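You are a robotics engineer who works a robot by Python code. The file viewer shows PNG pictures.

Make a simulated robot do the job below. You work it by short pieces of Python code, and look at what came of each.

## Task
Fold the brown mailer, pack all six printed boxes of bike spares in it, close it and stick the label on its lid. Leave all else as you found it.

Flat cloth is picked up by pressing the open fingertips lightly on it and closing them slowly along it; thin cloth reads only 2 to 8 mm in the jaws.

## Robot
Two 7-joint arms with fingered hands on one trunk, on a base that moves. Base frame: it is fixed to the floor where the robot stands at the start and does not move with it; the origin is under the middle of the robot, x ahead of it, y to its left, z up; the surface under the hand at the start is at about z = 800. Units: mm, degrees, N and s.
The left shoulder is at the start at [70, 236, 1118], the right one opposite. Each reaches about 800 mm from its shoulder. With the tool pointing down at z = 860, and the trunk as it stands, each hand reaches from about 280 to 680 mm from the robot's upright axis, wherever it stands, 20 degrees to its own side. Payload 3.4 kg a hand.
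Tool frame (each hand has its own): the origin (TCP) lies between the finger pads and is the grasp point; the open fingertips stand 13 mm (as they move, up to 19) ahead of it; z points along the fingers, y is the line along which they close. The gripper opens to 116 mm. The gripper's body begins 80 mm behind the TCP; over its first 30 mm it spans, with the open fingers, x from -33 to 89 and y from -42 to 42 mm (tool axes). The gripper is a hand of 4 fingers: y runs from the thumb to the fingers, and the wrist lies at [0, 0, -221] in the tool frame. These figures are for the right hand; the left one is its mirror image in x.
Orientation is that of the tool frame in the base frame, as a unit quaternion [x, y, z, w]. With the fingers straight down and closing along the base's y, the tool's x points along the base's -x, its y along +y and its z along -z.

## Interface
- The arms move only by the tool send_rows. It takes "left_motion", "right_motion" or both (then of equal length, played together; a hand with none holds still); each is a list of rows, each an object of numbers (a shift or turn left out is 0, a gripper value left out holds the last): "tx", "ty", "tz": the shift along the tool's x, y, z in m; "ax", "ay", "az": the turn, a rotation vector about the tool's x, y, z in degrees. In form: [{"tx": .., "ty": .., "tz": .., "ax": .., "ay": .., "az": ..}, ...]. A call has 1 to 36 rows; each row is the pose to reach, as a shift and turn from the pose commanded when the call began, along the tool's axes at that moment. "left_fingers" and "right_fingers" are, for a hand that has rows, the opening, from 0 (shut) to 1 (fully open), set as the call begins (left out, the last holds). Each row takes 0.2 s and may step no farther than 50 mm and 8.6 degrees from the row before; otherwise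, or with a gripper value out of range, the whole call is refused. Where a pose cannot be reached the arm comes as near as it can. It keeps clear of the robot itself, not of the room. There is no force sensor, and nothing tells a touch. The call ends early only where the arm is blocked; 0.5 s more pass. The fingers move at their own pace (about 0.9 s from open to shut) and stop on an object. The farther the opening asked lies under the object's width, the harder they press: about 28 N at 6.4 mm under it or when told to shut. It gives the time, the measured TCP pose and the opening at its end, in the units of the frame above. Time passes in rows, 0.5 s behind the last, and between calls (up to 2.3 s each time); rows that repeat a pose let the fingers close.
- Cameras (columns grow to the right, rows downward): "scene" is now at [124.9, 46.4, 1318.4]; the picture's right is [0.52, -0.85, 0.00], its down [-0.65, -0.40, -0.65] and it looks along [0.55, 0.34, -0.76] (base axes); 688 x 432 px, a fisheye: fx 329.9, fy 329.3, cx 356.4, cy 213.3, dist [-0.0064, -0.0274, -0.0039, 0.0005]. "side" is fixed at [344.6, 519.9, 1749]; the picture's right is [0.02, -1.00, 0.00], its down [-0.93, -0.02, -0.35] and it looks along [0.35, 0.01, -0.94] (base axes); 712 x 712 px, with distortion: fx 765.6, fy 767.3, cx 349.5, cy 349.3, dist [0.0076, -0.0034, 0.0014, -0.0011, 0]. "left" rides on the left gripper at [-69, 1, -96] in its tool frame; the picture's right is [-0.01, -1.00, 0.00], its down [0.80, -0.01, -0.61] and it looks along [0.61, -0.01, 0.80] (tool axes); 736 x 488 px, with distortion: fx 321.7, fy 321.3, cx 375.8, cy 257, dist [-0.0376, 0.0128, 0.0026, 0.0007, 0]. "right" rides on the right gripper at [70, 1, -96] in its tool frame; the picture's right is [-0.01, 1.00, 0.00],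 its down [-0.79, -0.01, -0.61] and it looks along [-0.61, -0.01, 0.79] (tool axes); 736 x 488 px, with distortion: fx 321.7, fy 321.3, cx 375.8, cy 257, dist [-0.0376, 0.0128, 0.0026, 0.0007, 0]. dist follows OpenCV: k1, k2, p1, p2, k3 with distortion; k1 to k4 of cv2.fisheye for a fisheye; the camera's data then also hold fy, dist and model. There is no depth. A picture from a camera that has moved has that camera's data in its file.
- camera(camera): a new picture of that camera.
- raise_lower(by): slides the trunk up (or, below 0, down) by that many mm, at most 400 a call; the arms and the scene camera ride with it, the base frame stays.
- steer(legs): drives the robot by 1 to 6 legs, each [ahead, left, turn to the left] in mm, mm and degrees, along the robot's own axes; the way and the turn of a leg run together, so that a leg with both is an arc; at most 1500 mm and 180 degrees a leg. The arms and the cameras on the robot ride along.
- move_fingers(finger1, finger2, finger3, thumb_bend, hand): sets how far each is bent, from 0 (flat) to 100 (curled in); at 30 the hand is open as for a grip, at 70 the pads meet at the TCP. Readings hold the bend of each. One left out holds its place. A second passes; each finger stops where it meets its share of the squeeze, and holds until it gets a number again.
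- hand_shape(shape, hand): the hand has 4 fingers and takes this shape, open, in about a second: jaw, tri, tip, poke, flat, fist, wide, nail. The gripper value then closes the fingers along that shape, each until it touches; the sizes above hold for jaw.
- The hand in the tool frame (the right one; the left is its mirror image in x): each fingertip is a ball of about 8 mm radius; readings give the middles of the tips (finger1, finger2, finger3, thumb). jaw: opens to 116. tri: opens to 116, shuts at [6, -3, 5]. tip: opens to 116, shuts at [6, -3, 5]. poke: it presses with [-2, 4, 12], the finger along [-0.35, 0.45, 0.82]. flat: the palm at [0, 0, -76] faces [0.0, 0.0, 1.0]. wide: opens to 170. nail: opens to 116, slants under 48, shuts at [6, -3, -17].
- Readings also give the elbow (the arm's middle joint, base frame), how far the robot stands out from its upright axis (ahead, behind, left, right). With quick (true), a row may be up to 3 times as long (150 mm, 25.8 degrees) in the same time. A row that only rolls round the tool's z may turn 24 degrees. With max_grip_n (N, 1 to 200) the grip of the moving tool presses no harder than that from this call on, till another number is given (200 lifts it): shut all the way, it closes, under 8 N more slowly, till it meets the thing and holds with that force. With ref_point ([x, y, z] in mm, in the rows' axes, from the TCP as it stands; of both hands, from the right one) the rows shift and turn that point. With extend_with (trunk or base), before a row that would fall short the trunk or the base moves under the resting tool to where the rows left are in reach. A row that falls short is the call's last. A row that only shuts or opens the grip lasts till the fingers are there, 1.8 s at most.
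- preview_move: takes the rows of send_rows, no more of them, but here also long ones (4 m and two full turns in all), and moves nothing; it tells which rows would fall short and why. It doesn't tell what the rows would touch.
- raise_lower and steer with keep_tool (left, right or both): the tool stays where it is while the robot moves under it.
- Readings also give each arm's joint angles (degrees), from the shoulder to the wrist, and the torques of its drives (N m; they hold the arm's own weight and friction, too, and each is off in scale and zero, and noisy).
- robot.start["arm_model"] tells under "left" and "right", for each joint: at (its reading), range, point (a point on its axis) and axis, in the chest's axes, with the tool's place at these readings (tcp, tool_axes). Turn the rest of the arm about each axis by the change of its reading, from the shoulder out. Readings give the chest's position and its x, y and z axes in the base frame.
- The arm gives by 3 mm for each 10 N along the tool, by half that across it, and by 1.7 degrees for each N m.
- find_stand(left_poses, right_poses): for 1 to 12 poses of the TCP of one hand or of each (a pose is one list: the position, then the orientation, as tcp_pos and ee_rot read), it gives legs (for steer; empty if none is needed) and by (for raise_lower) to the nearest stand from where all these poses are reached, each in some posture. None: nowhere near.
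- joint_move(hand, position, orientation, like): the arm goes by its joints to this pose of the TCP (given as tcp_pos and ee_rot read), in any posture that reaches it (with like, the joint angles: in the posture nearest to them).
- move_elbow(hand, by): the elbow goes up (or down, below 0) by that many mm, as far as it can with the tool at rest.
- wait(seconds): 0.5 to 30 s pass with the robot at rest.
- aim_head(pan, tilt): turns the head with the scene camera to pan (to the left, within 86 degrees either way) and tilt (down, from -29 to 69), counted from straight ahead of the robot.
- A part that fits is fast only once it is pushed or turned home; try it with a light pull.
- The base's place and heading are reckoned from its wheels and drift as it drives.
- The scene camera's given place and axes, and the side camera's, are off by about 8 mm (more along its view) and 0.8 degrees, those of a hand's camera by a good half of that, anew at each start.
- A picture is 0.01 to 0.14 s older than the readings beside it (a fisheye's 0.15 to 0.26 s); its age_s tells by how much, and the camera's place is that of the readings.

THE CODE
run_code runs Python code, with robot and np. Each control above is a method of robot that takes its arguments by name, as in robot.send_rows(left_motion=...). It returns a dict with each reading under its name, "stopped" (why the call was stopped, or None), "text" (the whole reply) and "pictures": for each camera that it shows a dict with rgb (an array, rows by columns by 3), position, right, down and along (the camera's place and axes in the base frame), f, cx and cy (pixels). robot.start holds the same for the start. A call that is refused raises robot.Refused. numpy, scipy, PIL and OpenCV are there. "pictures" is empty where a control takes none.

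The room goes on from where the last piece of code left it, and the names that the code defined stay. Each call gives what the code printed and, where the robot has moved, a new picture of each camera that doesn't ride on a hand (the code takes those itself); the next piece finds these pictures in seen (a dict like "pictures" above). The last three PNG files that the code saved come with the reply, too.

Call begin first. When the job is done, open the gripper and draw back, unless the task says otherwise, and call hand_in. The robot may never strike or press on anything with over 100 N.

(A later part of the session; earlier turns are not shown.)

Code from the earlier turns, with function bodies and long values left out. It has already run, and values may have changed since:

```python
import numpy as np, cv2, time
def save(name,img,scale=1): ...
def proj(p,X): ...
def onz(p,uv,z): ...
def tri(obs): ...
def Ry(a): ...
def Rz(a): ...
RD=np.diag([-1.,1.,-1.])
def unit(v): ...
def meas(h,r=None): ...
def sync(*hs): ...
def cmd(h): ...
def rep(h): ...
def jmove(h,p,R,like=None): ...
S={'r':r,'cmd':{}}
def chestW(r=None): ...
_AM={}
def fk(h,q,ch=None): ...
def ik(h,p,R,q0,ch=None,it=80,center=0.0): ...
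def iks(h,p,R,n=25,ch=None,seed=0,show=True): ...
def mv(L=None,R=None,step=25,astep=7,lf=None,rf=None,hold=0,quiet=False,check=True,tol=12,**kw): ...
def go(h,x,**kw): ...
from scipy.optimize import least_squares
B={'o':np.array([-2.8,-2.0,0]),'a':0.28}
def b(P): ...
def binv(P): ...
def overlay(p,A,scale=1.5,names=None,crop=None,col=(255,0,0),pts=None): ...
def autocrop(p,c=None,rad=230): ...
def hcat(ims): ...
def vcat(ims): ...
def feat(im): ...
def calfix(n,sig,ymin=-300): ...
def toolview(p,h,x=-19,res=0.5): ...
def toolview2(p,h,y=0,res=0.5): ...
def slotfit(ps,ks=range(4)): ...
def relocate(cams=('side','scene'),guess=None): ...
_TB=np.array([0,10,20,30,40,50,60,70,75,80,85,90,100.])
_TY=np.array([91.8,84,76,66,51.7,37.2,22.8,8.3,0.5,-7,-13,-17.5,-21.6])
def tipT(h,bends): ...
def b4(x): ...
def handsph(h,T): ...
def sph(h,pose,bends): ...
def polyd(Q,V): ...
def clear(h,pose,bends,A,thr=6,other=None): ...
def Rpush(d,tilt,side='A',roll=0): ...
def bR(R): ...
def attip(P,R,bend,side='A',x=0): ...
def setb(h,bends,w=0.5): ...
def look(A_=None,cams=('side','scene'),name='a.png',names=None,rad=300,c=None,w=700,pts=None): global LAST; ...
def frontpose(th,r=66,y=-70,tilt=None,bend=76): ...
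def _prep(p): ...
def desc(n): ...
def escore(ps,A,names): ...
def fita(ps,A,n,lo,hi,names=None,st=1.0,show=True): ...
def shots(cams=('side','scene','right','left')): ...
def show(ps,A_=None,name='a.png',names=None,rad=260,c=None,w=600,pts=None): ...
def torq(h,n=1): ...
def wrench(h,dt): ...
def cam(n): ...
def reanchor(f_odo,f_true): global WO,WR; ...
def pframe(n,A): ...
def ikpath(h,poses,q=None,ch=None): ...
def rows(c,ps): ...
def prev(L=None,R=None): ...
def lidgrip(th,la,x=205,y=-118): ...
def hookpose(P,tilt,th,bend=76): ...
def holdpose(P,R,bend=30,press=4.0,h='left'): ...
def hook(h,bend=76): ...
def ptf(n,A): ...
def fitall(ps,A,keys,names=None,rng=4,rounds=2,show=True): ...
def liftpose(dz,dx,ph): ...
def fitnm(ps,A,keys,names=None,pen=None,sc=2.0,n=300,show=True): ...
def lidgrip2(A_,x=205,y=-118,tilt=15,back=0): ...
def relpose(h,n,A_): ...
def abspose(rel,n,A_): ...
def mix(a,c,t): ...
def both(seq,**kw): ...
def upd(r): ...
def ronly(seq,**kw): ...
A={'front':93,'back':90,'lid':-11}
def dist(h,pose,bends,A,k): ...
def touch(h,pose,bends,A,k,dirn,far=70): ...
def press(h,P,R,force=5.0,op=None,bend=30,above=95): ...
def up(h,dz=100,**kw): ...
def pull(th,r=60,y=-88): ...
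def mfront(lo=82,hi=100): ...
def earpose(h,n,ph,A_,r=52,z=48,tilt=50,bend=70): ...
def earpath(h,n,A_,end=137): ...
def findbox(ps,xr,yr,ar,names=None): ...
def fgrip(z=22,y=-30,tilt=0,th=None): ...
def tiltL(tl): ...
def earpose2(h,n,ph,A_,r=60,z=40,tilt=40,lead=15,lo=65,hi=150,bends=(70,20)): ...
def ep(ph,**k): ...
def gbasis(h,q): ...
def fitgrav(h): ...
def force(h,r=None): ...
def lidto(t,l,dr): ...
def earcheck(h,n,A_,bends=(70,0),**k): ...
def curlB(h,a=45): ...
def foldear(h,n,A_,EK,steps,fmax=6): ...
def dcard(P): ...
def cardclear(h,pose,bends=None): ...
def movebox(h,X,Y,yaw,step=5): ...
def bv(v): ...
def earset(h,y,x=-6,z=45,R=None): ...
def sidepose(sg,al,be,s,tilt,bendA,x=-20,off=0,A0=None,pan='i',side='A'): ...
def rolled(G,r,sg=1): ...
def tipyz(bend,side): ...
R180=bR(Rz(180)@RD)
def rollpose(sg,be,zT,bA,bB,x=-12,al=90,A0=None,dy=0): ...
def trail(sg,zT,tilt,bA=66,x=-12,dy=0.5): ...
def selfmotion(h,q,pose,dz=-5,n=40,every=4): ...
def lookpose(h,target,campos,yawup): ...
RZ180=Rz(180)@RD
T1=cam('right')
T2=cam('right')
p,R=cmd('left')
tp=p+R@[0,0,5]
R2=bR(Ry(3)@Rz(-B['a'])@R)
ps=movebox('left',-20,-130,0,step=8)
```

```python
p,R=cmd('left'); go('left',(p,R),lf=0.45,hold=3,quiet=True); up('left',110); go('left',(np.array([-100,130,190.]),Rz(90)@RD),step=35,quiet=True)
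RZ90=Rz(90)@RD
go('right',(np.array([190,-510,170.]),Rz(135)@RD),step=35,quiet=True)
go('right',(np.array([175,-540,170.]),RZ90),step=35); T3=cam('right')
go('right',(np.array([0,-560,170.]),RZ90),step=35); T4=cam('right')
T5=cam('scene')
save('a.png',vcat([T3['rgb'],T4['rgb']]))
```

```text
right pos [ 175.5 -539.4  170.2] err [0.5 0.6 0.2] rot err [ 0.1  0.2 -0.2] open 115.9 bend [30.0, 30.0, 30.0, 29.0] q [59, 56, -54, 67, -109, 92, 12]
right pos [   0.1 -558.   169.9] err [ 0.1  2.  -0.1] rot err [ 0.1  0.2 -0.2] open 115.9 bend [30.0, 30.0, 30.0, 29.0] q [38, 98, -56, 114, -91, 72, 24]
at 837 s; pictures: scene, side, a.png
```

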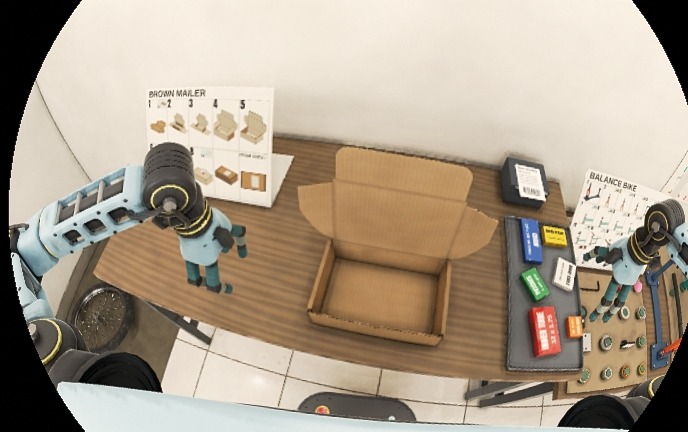

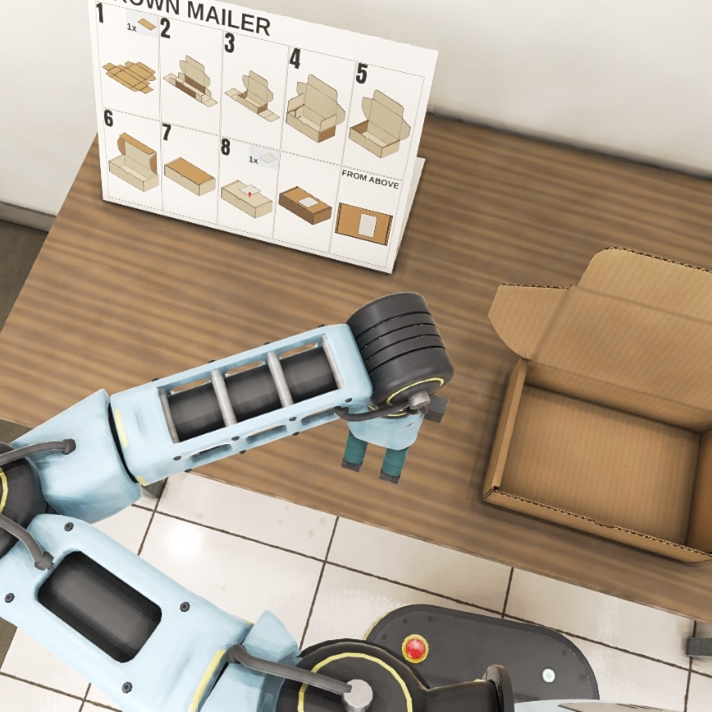

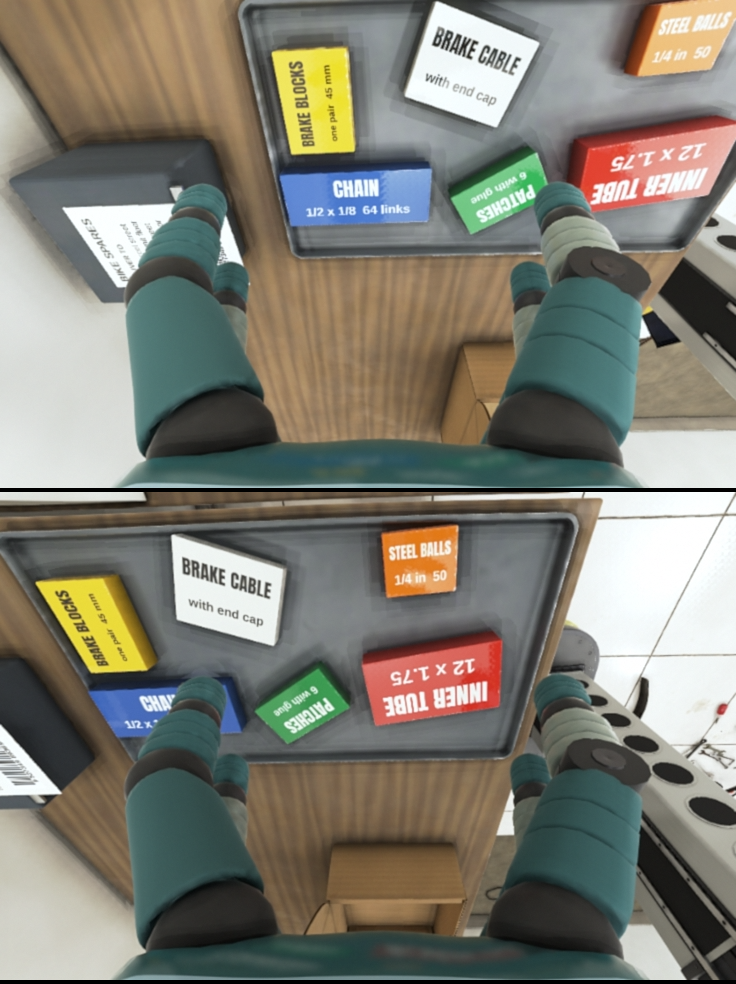

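```python
def cmask(rgb,name):
    hsv=cv2.cvtColor(np.ascontiguousarray(rgb),cv2.COLOR_RGB2HSV).astype(int); H,Sa,V=hsv[...,0],hsv[...,1],hsv[...,2]
    m={'red':((H<6)|(H>170))&(Sa>85)&(V>60),'green':(H>55)&(H<78)&(Sa>90)&(V>45),'blue':(H>103)&(H<125)&(Sa>90)&(V>50),
       'yellow':(H>21)&(H<35)&(Sa>150)&(V>70),'orange':(H>6)&(H<18)&(Sa>150)&(V>90),'white':(Sa<25)&(V>205)}[name]
    return m.astype(np.uint8)
def corners(c,z0=2):
    x,y,a,L,W_,H=c[:6]; z0=c[6] if len(c)>6 else z0
    P=np.array([[sx*L/2,sy*W_/2,z] for z in (z0+H,z0) for sx,sy in ((1,1),(-1,1),(-1,-1),(1,-1))]); return P@Rz(a).T+[x,y,0]
DIRS=np.c_[np.cos(np.arange(36)*np.pi/18),np.sin(np.arange(36)*np.pi/18)]
def blob(p,name,c,grow=14):
    m=cmask(p['rgb'],name); uv=proj(p,corners(c)); reg=np.zeros_like(m); cv2.fillConvexPoly(reg,cv2.convexHull(np.round(uv).astype(np.int32)),1)
    reg=cv2.dilate(reg,np.ones((2*grow+1,2*grow+1),np.uint8)); m=cv2.morphologyEx(m*reg,cv2.MORPH_OPEN,np.ones((2,2),np.uint8)); m=cv2.morphologyEx(m,cv2.MORPH_CLOSE,np.ones((5,5),np.uint8))
    n,lab,st,_=cv2.connectedComponentsWithStats(m)
    if n<2: return None
    k=1+st[1:,4].argmax(); ys,xs=np.nonzero(lab==k); return np.c_[xs,ys]-0.5
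def fitcub(ps,name,c,free=range(6),grow=14,top=False):
    c=np.array(c,float); free=list(free)
    for it in range(3):
        obs=[]
        for p in ps:
            q=blob(p,name,c,grow if it==0 else 7)
            if q is None or len(q)<60: continue
            d=q@DIRS.T; i=d.argmax(0); e=q[i]; Hh,Ww=p['rgb'].shape[:2]; ok=(e[:,0]>2)&(e[:,1]>2)&(e[:,0]<Ww-3)&(e[:,1]<Hh-3)
            obs.append((p,d.max(0)+0.6,ok))
        def f(v):
            c2=c.copy(); c2[free]=v; C=corners(c2); C=C[:4] if top else C
            return np.concatenate([((proj(p,C)@DIRS.T).max(0)-s)[ok] for p,s,ok in obs])
        s=least_squares(f,c[free],loss='cauchy',f_scale=1.0); c[free]=s.x
    print(name,np.round(c,1).tolist(),'med',round(float(np.median(np.abs(s.fun))),2),len(obs)); return c
def drawcubs(p,cs,scale=1.5,crop=None):
    im=cv2.resize(np.ascontiguousarray(p['rgb']),None,fx=scale,fy=scale,interpolation=cv2.INTER_CUBIC)
    for c in cs:
        C=corners(c)
        for i,j in [(0,1),(1,2),(2,3),(3,0),(4,5),(5,6),(6,7),(7,4),(0,4),(1,5),(2,6),(3,7)]:
            for u,v in (proj(p,np.linspace(C[i],C[j],14))+0.5)*scale-0.5:
                if 0<=u<im.shape[1] and 0<=v<im.shape[0]: cv2.circle(im,(int(u*4),int(v*4)),3,(255,0,255),-1,cv2.LINE_AA,2)
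    return im if crop is None else im[int(crop[1]*scale):int(crop[3]*scale),int(crop[0]*scale):int(crop[2]*scale)]
CB={}
for n,uv,a,L,W_,H in (('red',(436,191),8,100,60,30),('green',(302,213),35,70,45,18),('blue',(160,218),0,130,40,25),('yellow',(85,133),90,70,50,20),('white',(228,100),-20,75,70,15),('orange',(420,70),0,55,45,20)):
    P=onz(T4,np.array([uv],float),H)[0] if onz(T4,np.array([uv],float),H).ndim>1 else onz(T4,np.array([uv],float),H)
    print(n,np.round(P)); CB[n]=fitcub([T1,T2,T3,T4],n,[P[0],P[1],a,L,W_,H],grow=25,top=(n=='white'))
save('a.png',vcat([hcat([drawcubs(p,CB.values(),1.5,(200,0,600,320)) for p in (T1,T2)]),drawcubs(T3,CB.values(),1.6,(0,0,736,260)),drawcubs(T4,CB.values(),1.6,(0,0,736,270))]))
```

```text
red [ -44. -515.   30.]
red [-45.5, -511.2, 10.3, 104.8, 58.7, 26.1] med 0.88 4
green [  71. -488.   18.]
green [70.4, -486.6, 32.3, 71.6, 41.1, 21.6] med 1.0 4
blue [ 197. -489.   25.]
blue [195.2, -483.0, 3.0, 126.0, 48.0, 18.2] med 0.94 4
yellow [ 229. -562.   20.]
yellow [221.6, -559.1, 92.8, 67.4, 46.1, 19.9] med 0.76 3
white [ 114. -583.   15.]
white [113.1, -581.4, -17.0, 74.2, 57.3, 16.4] med 0.37 4
orange [ -25. -602.   20.]
orange [-25.2, -601.0, 4.8, 34.7, 40.2, -0.0] med 2.41 4
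at 837 s; pictures: a.png
```

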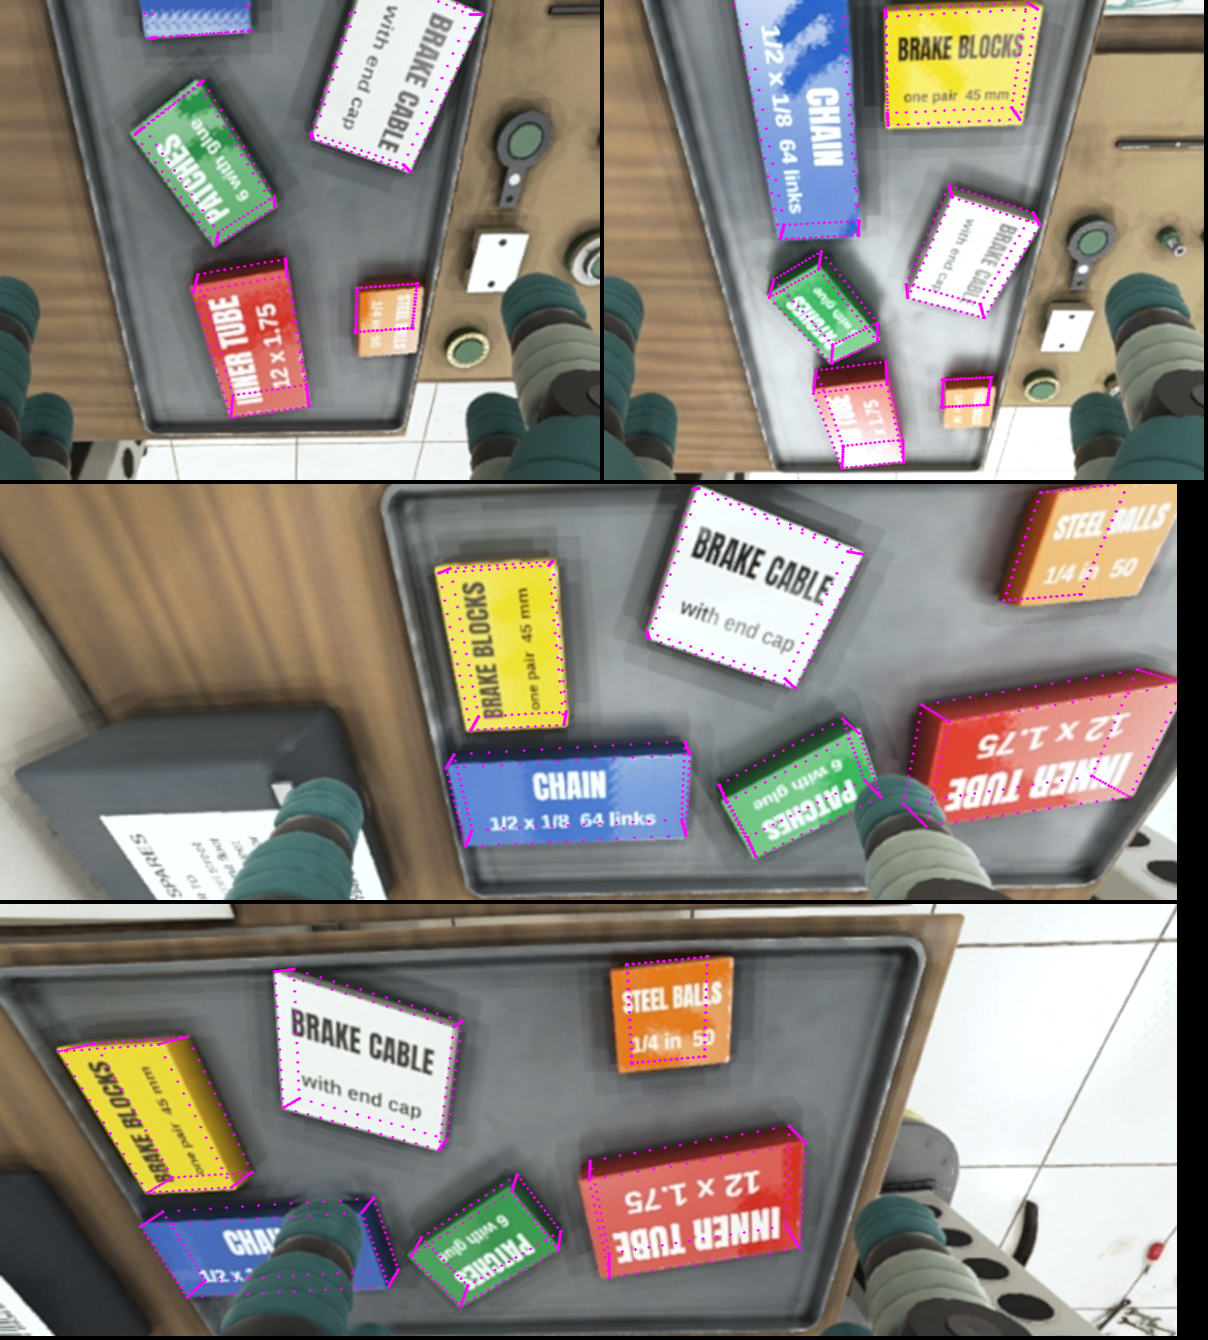

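```python
def cmask(rgb,name):
    hsv=cv2.cvtColor(np.ascontiguousarray(rgb),cv2.COLOR_RGB2HSV).astype(int); H,Sa,V=hsv[...,0],hsv[...,1],hsv[...,2]
    m={'red':((H<6)|(H>170))&(Sa>85)&(V>45),'green':(H>55)&(H<78)&(Sa>90)&(V>35),'blue':(H>103)&(H<125)&(Sa>80)&(V>30),
       'yellow':(H>21)&(H<35)&(Sa>150)&(V>70),'orange':(H>5)&(H<18)&(((Sa>180)&(V>60))|((Sa>70)&(V>205))),'white':(Sa<25)&(V>205)}[name]
    return m.astype(np.uint8)
CB['orange']=fitcub([T1,T2,T3,T4],'orange',[-27,-602,5,47,40,22],grow=14)
for n in ('red','green','blue','yellow'): CB[n]=fitcub([T1,T2,T3,T4],n,CB[n])
ims=[]
for n in CB:
    row=[]
    for p in (T1,T2,T3,T4):
        uv=proj(p,corners(CB[n])); c=uv.mean(0); x0=int(np.clip(c[0]-80,0,576)); y0=int(np.clip(c[1]-55,0,378))
        row.append(drawcubs(p,[CB[n]],2,(x0,y0,x0+160,y0+110)))
    ims.append(hcat(row))
save('a.png',vcat(ims))
```

```text
orange [-27.9, -601.5, 5.4, 44.1, 38.2, 18.9] med 0.75 4
red [-44.3, -511.0, 10.5, 107.2, 58.5, 26.4] med 0.76 4
green [70.5, -486.6, 32.3, 71.7, 41.2, 21.6] med 0.82 4
blue [195.1, -483.3, 2.9, 126.4, 49.2, 18.2] med 0.89 4
yellow [221.6, -559.1, 92.8, 67.4, 46.1, 19.9] med 0.76 3
at 837 s; pictures: a.png
```

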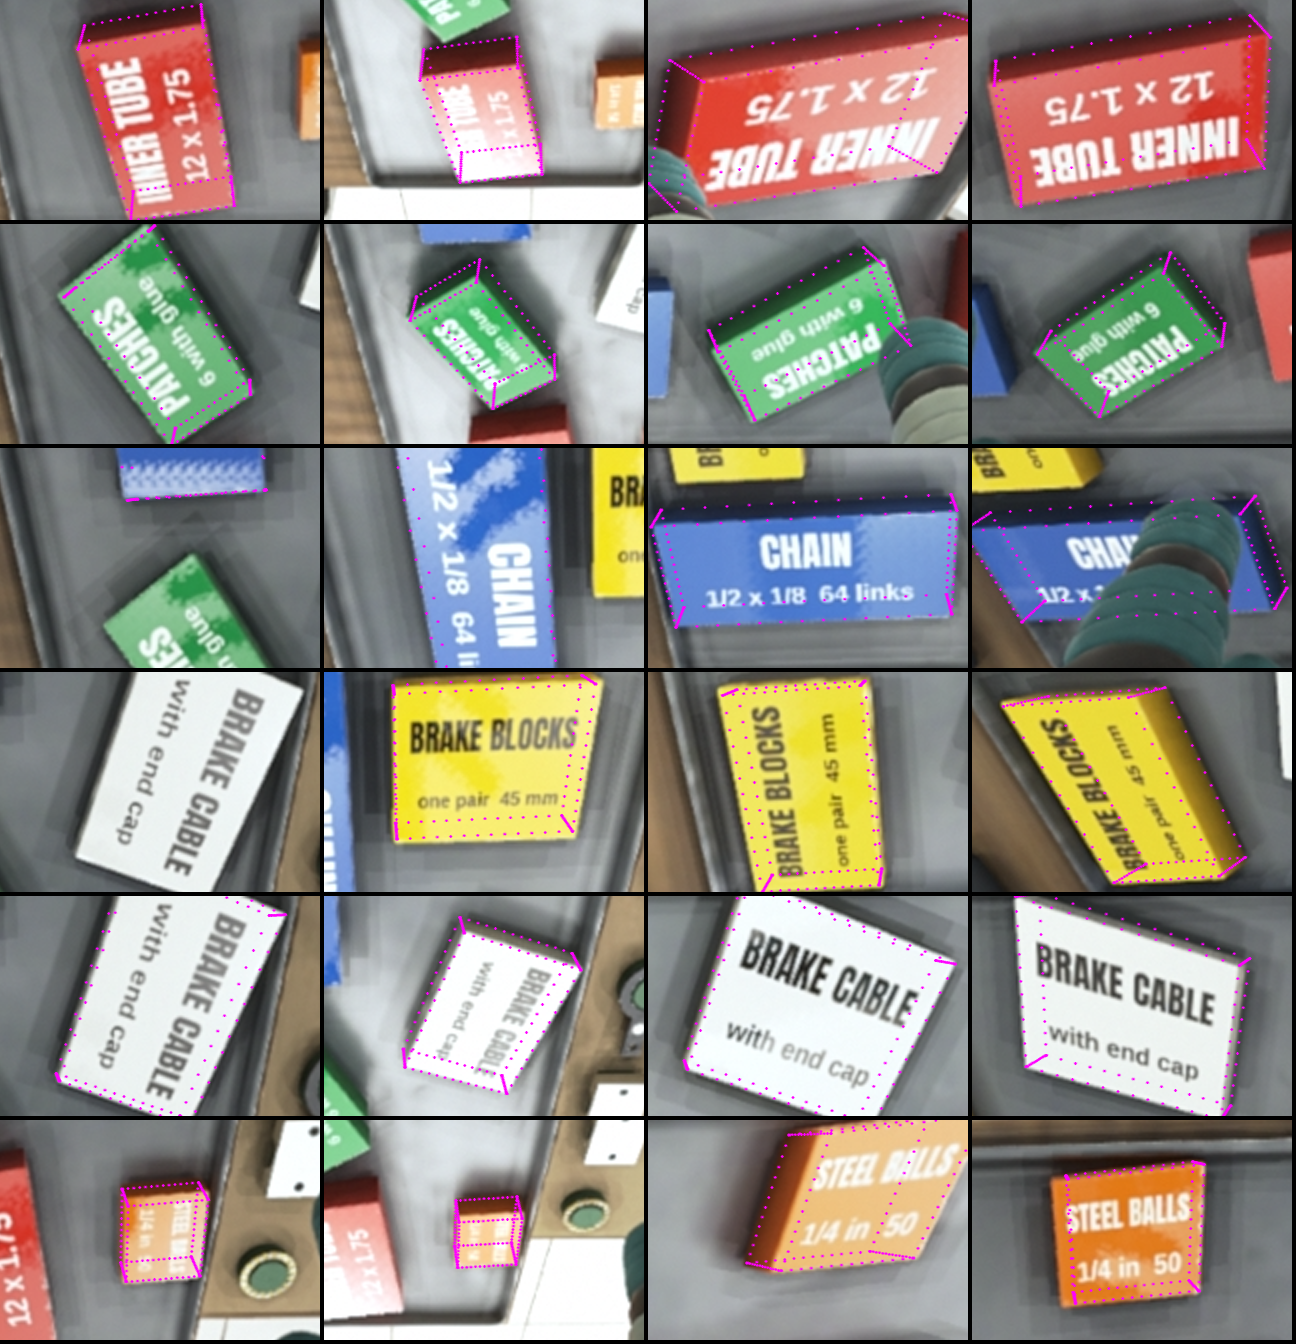

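```python
CB['orange'][3]=45.5
print(np.round(onz(T4,np.array([[572,22],[510,266],[5,42],[140,268]],float),10)))
print(np.round(onz(T3,np.array([[243,3],[296,255],[700,250]],float),10)))
print(np.round(tri([T3,T4],[(296,255),(140,268)])) if 0 else '')
P=_AM['right'][1]; print(np.linalg.norm(P[3]-P[1]),np.linalg.norm(P[5]-P[3]))
ps=shots(); fitnm(ps,A,['X','Y','yaw','back','lid'])
GY={'red':0,'blue':0,'yellow':-90,'white':90,'green':0,'orange':90}
qf=np.array([50,60,-70,100,80,-80,-40.])
for n in CB:
    c=CB[n]; R=Rz(c[2]+GY[n])@RD
    for z in (17,130):
        q,e,a,pts=ik('right',np.array([c[0],c[1],z]),R,qf,center=0.1); print(n,z,np.round(q).astype(int).tolist(),'%.1f'%e)
for xy in ((10,38),(-20,-42),(35,38)):
    for z in (20,130):
        q,e,a,pts=ik('right',b([*xy,z]),bR(RD),qf,center=0.1); print(xy,z,np.round(q).astype(int).tolist(),'%.1f'%e)
```

```text
[[-125. -629.   10.]
 [-136. -419.   10.]
 [ 259. -620.   10.]
 [ 256. -419.   10.]]
[[ 264. -620.   10.]
 [ 260. -414.   10.]
 [-157. -420.   10.]]

274.97914466373624 304.8794187871658
{'X': -18.9, 'Y': -130.0, 'yaw': 0.5, 'back': 89.6, 'lid': -8.4} score 444.3
red 17 [29, 85, -71, 112, 67, -54, -61] 0.0
red 130 [39, 99, -66, 126, 80, -65, -64] 0.0
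green 17 [44, 65, -72, 88, 71, -66, -92] 0.0
green 130 [55, 75, -70, 102, 78, -79, -89] 0.0
blue 17 [57, 36, -68, 40, 72, -71, -85] 0.0
blue 130 [68, 49, -74, 61, 78, -82, -76] 0.0
yellow 17 [65, 24, -67, 3, 76, -68, -110] 25.5
yellow 130 [71, 40, -69, 32, 75, -82, -97] 0.0
white 17 [49, 62, -73, 64, 81, -65, -155] 0.0
white 130 [59, 72, -71, 80, 83, -78, -150] 0.0
orange 17 [32, 88, -73, 98, 81, -49, -167] 0.0
orange 130 [41, 102, -69, 111, 89, -62, -168] 0.0
(10, 38) 20 [55, 11, -89, 83, 56, -80, -10] 0.0
(10, 38) 130 [74, 15, -94, 96, 74, -84, -2] 0.0
(-20, -42) 20 [51, 29, -89, 102, 53, -81, -8] 0.0
(-20, -42) 130 [72, 32, -94, 115, 71, -85, 0] 0.0
(35, 38) 20 [56, 10, -88, 77, 57, -80, -15] 0.0
(35, 38) 130 [74, 14, -92, 90, 74, -84, -7] 0.0
at 837 s; pictures: none, as the robot has not moved
```

```python
mv(L=(np.array([-60,150,260.]),None),R=(np.array([20,-520,290.]),RZ90),step=35,quiet=True)
jmove('right',np.array([20,-520,290.]),Rz(20)@RD,like=[50,95,-65,118,85,-80,-80])
print(robot.start['text'][:0]); r=upd(robot.steer(legs=[[45,-5,0]])); print(r['robot x, y, heading'],r.get('stopped'))
r=upd(robot.raise_lower(by=-60)); sync(); print(chestW()[0]); rep('left'); rep('right')
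ps=shots(); show(ps)
```

```text
right pos [  19.  -519.2  289.5] err [-1.   0.8 -0.5] rot err [ 0.  -0.1  0.3] open 115.9 bend [30.0, 30.0, 30.0, 29.0] q [71, 92, -63, 116, 94, -97, -80]

[219.9, 286.2, -9.0] None
[-356.16 -150.76  409.2 ]
left pos [-14.  151.2 202.3] err [0. 0. 0.] rot err [0. 0. 0.] open 52.1 bend [52.0, 52.0, 52.0, 52.0] q [65, 72, -60, 128, -92, 99, 48]
right pos [  66.3 -518.1  232. ] err [0. 0. 0.] rot err [0. 0. 0.] open 115.9 bend [30.0, 30.0, 30.0, 29.0] q [70, 92, -62, 115, 94, -97, -80]
at 846 s; pictures: scene, side, a.png
```

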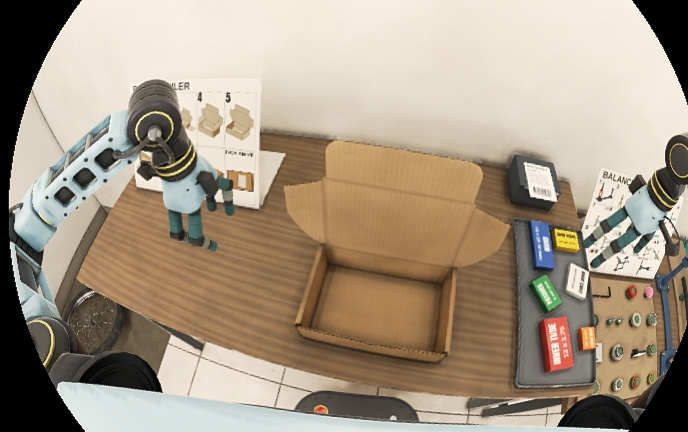

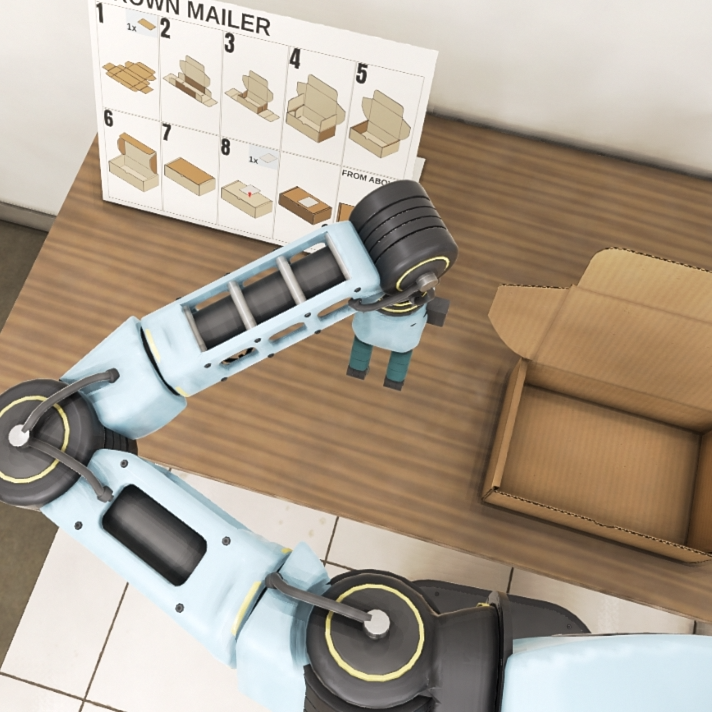

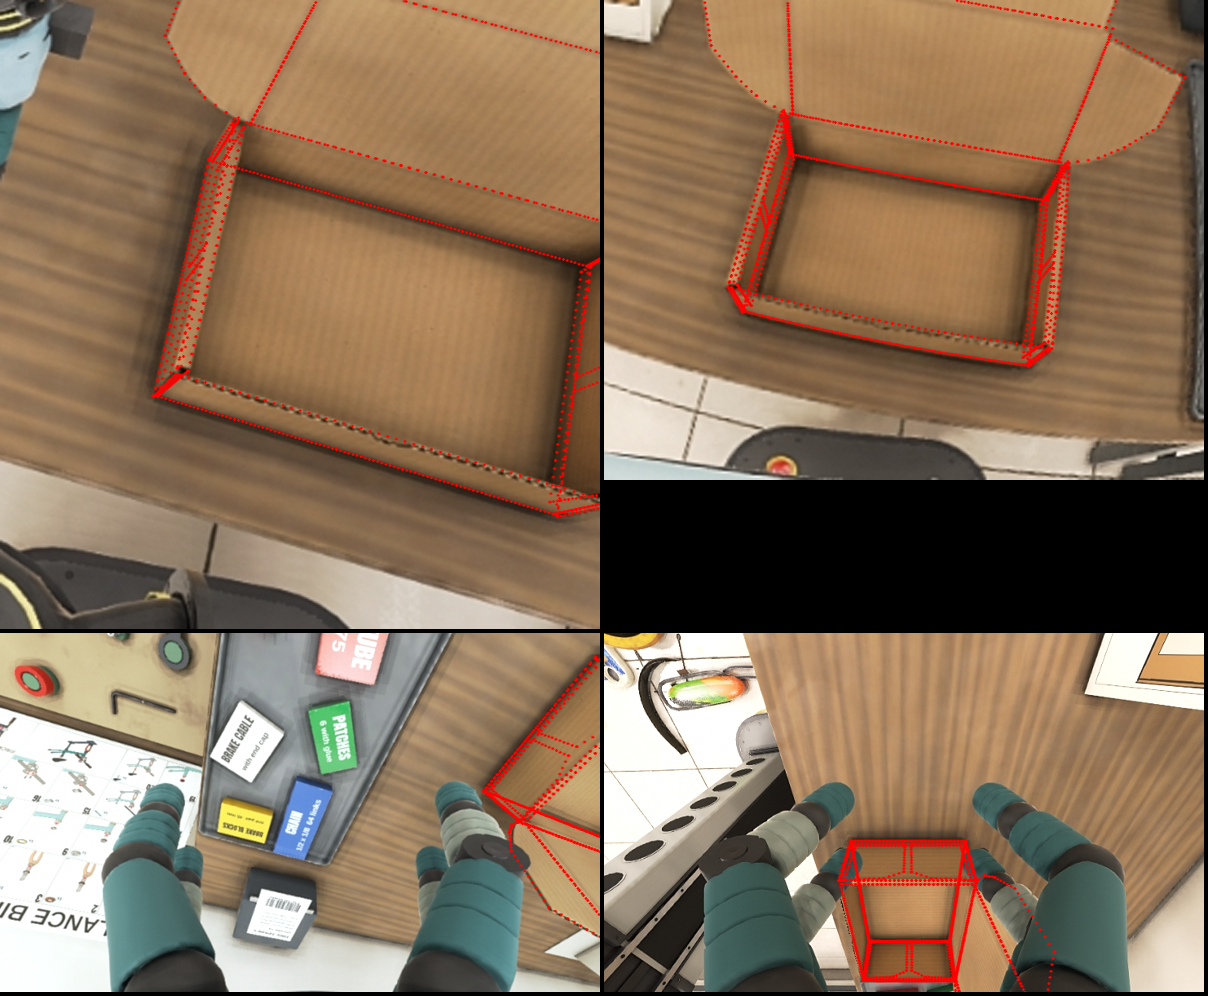

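```python
def gpose(n,yo=0,off=(0,0),z=19):
    c=CB[n]; P=np.array([c[0],c[1],z])+Rz(c[2])@[off[0],off[1],0]; return (P,Rz(c[2]+yo)@RD)
def hover(n,yo=0,off=(0,0),z=19,op=80,h='right',hz=95):
    g=gpose(n,yo,off,z); go(h,(np.r_[g[0][:2],hz],g[1]),step=35,quiet=True,rf=op/116,max_grip_n=200)
    p=cam(h); c0=CB[n].copy(); CB[n]=fitcub([p],n,CB[n],free=[0,1,2],grow=10,top=(n=='white')); print('shift',np.round(CB[n]-c0,1)[:3]); return p
p1=hover('red',z=21,op=82)
g=gpose('red',z=21); go('right',[(np.r_[g[0][:2],60],g[1]),g],step=12)
p2=cam('right'); save('a.png',hcat([drawcubs(p,[CB['red']],1) for p in (p1,p2)])); print(force('right'))
```

```text
red [-44.9, -510.3, 11.2, 107.2, 58.5, 26.4] med 0.61 1
shift [-0.7  0.7  0.6]
right pos [ -45.7 -512.    18.4] err [-0.8 -1.8 -2.6] rot err [-0.   0.1 -0. ] open 81.8 bend [42.0, 42.0, 42.0, 42.0] q [51, 100, -91, 128, 68, -56, -60]
[ 0.5 -0.2 -2.3]
at 851 s; pictures: scene, side, a.png
```

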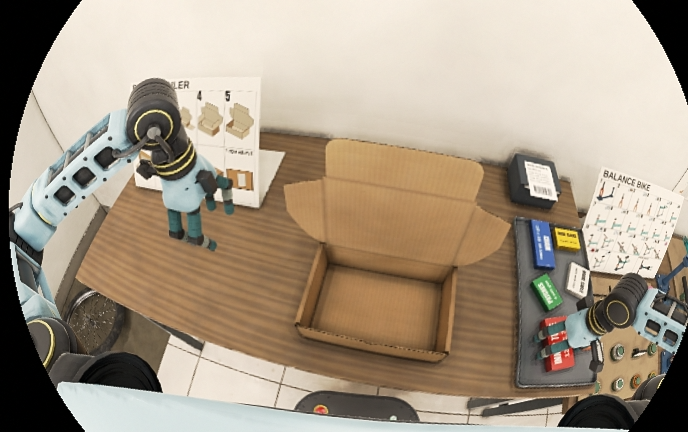

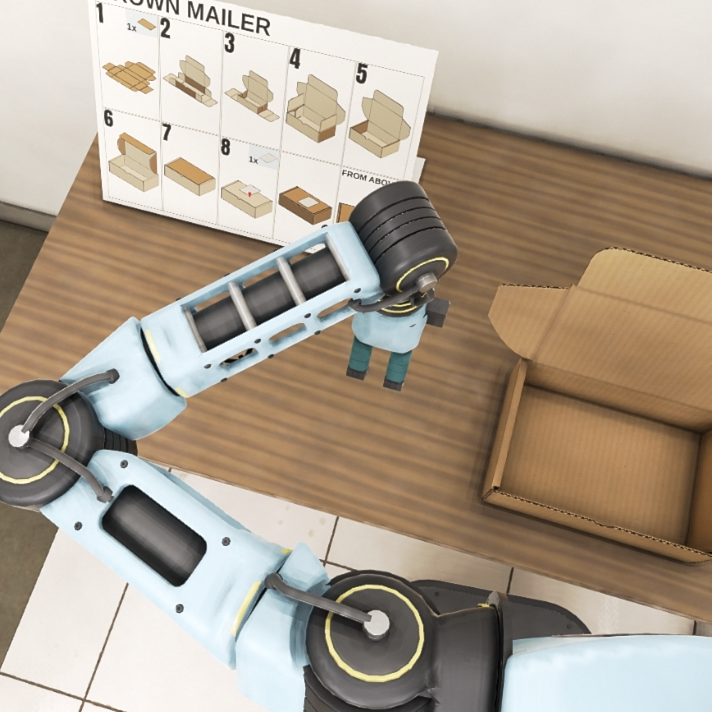

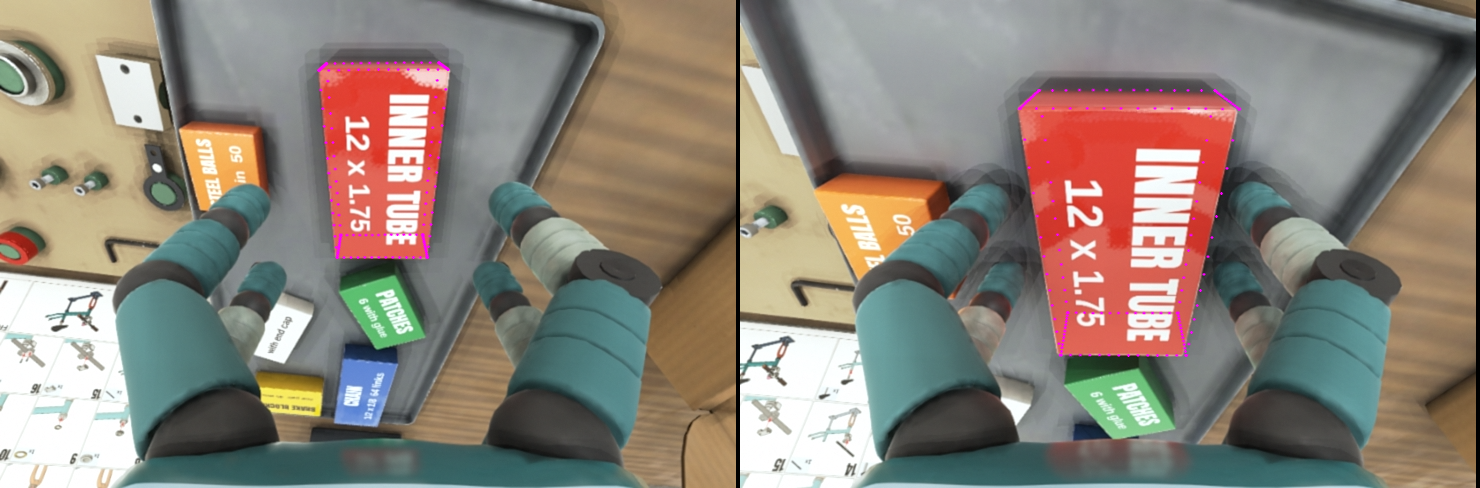

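```python
HELD={}
def grab(n,F=18,h='right',zt=140):
    go(h,cmd(h),rf=0.0,hold=5,max_grip_n=F,quiet=True); p,R=meas(h)
    c=CB[n]; HELD['n']=n; HELD['z']=p[2]; HELD['rel']=R.T@(np.array([c[0],c[1],2.])-p); HELD['yaw']=c[2]-np.degrees(np.arctan2(-R[1,0],-R[0,0]))
    print('opening',S['r'][h+'_opening'],S['r'][h+'_fingertips'],'rel',np.round(HELD['rel'],1),round(HELD['yaw'],1))
    q,Rc=cmd(h); go(h,[(q+[0,0,12],Rc)],step=6,quiet=True); go(h,(np.r_[q[:2],zt],Rc),step=20,quiet=True); print('after lift',S['r'][h+'_opening'],force(h))
def heldcub(h='right'):
    p,R=meas(h); o=p+R@HELD['rel']; c=CB[HELD['n']]
    return np.array([o[0],o[1],HELD['yaw']+np.degrees(np.arctan2(-R[1,0],-R[0,0])),*c[3:6],o[2]])
def placepose(xy,zb,yaw=0):
    R=bR(Rz(yaw)@RD); return (b([xy[0],xy[1],zb])-R@HELD['rel'],R)
grab('red')
tp=placepose((8,38),2.2); print(np.round(binv(tp[0]),1),clear('right',tp,45,A))
go('right',[(np.array([-40,-380,140.]),Rz(5)@RD),(np.r_[tp[0][:2],135],tp[1])],step=30)
ps=shots(); fitnm(ps,A,['X','Y','yaw']); hc=heldcub(); show(ps); save('b.png',drawcubs(ps[2],[hc],1.3))
```

```text
opening 52.7 [[18.7, 36.9, 5.3], [-19.0, 35.3, 4.9], [-19.4, -33.7, 4.4], [18.8, -33.3, 3.8]] rel [-1.2  1.7 16.1] 0.0
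after lift 52.7 [-0.4 -0.4  2.5]
[ 6.8 36.3 18.3] ['floor:t0 3']
Traceback (most recent call last):
  File "code126", line 14, in <module>
    go('right',[(np.array([-40,-380,140.]),Rz(5)@RD),(np.r_[tp[0][:2],135],tp[1])],step=30)
    ~~^^^^^^^^^^^^^^^^^^^^^^^^^^^^^^^^^^^^^^^^^^^^^^^^^^^^^^^^^^^^^^^^^^^^^^^^^^^^^^^^^^^^^
Short: of 15 rows: right hand would fall short: row 3, 4, 5, 6 (row 3: joint 4 at its end (1 is at the shoulder); short by 9.0 mm and 0.0 degrees; another posture of the arm reaches the last pose; with extend_with the robot looks for a place from which the rows are in reach)
right fingertips at the last pose, as now bent (base frame): [[557.0, 287.0, 929.0], [594.0, 276.0, 929.0], [576.0, 210.0, 930.0], [539.0, 220.0, 930.0]]
at 856 s; pictures: scene, side
```

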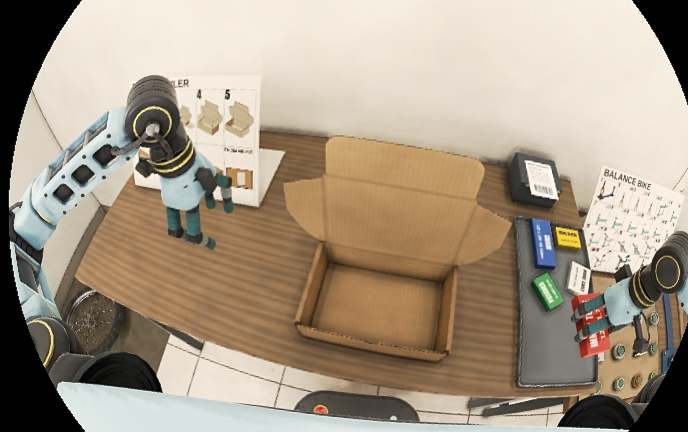

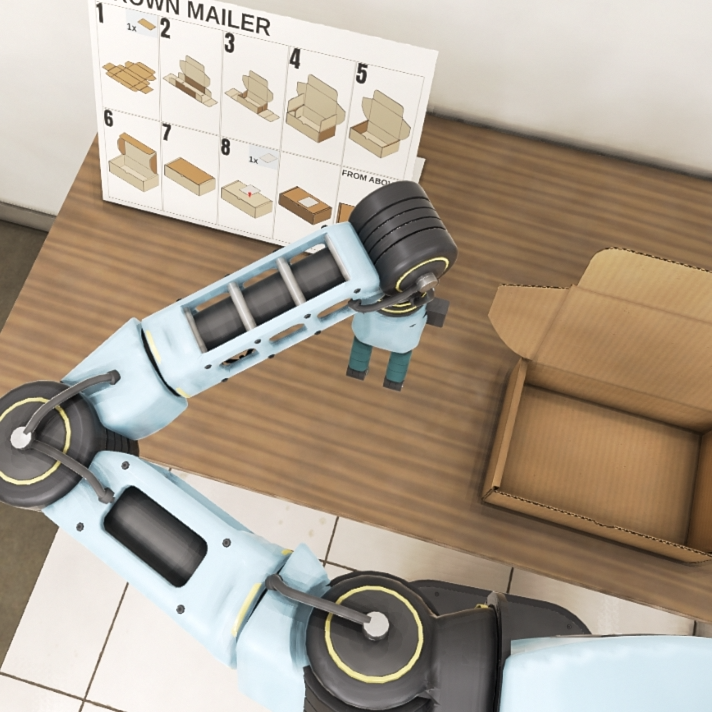

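```python
go('right',[(np.array([-12,-440,130.]),Rz(5)@RD),(np.array([-14,-330,130.]),Rz(2)@RD),(np.r_[tp[0][:2],130],tp[1])],step=30)
ps=shots(); fitnm(ps,A,['X','Y','yaw']); hc=heldcub(); show(ps); save('b.png',drawcubs(ps[2],[hc],1.3))
```

```text
right pos [-12.7 -95.9 129.8] err [-0.2 -2.3 -0.2] rot err [0.2 0.3 0.1] open 52.7 bend [51.0, 51.0, 52.0, 51.0] q [68, 16, -81, 110, 71, -100, 6]
{'X': -18.2, 'Y': -129.1, 'yaw': 0.6} score 390.3
at 860 s; pictures: scene, side, a.png, b.png
```

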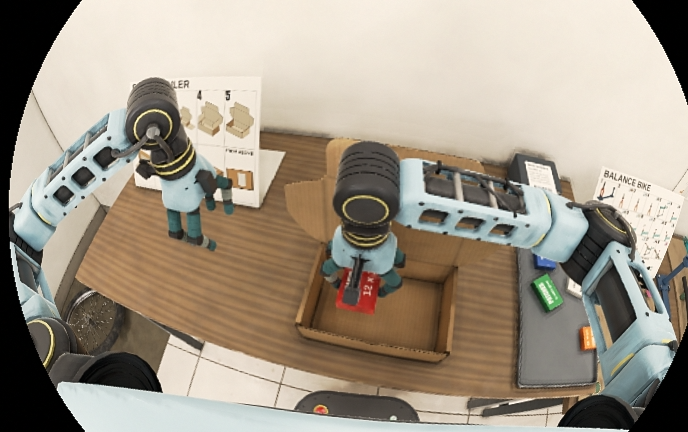

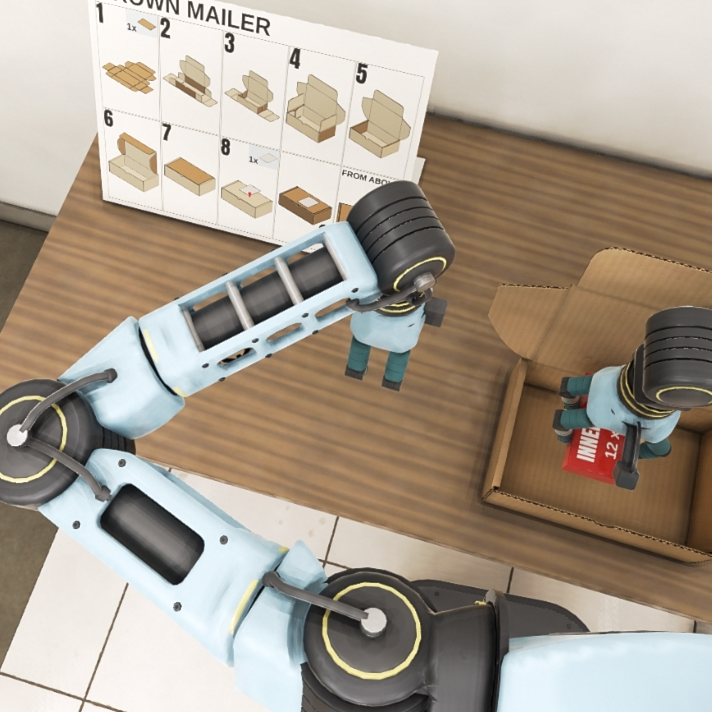

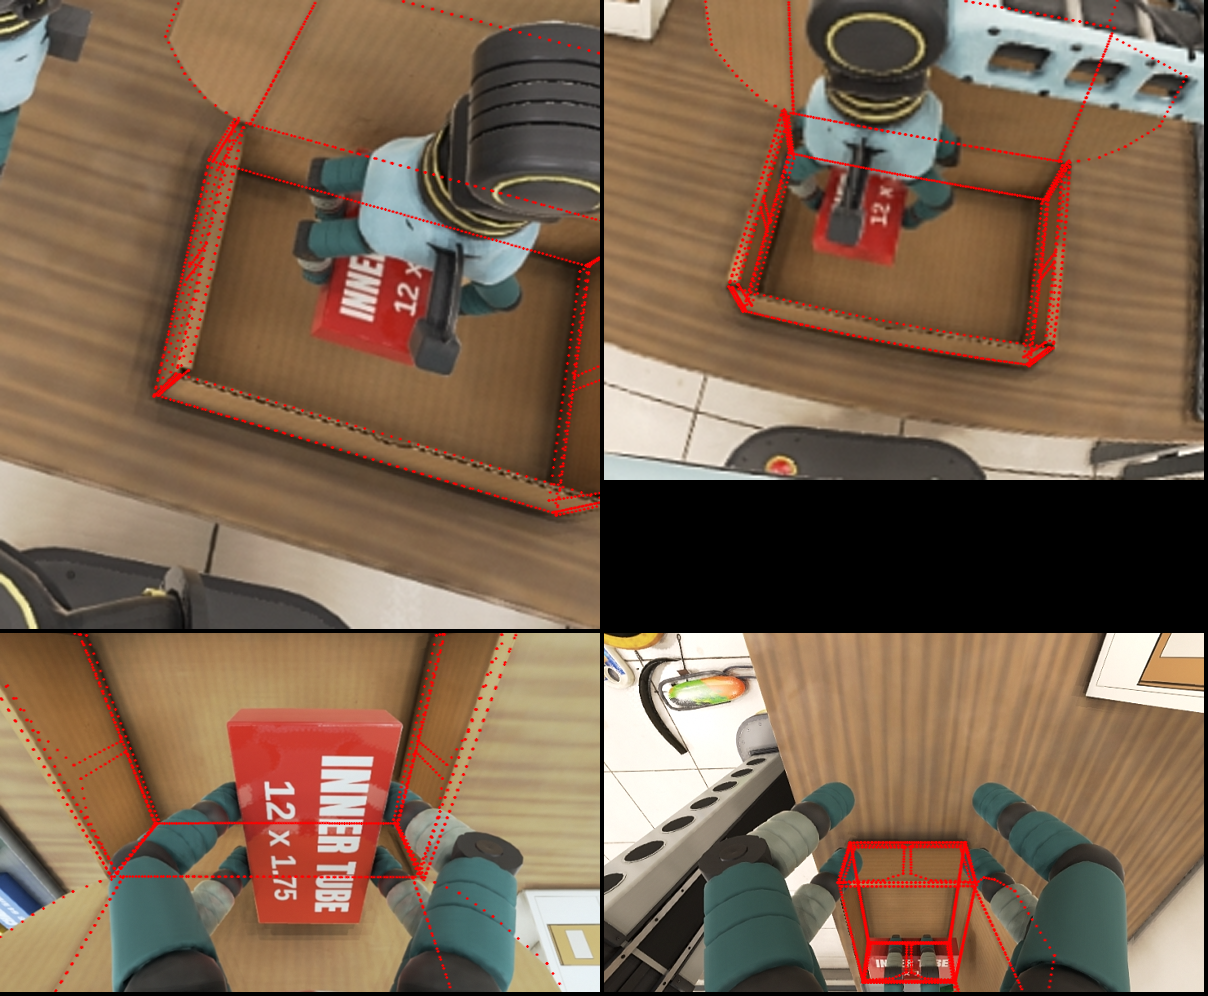

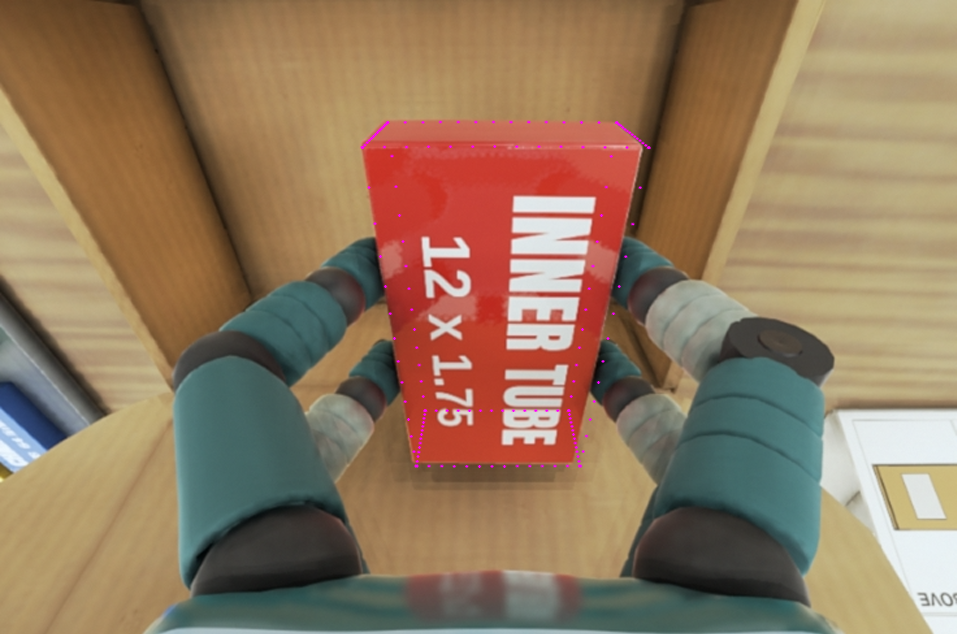

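```python
PLACED={}
def setdown(xy,zb,op,yaw=0,h='right',zt=130):
    tp=placepose(xy,zb,yaw); print(clear(h,tp,float(np.interp(op/2+8,_TY[::-1],_TB[::-1])),A))
    go(h,[(np.r_[tp[0][:2],cmd(h)[0][2]],tp[1]),(tp[0]+[0,0,8],tp[1])],step=14,quiet=True); e=meas(h)[0]-cmd(h)[0]; f0=force(h)
    fin=(tp[0]-e+[0,0,-0.3],tp[1]); go(h,fin,step=3,quiet=True); print('err',np.round(meas(h)[0]-tp[0],1),'dF',force(h)-f0)
    PLACED[HELD['n']]=heldcub(h)
    go(h,fin,rf=op/116,hold=3,quiet=True); p=cam(h); go(h,(np.r_[fin[0][:2],zt],fin[1]),step=20,quiet=True); return p
p1=setdown((8,38),2.0,70)
p2=cam('right'); save('a.png',hcat([drawcubs(p,PLACED.values(),1) for p in (p1,p2)]))
```

```text
['floor:t0 3', 'table:t0 6']
err [-0.4 -0.9 -0.8] dF [ 0.1 -0.5  0. ]
at 867 s; pictures: scene, side, a.png
```

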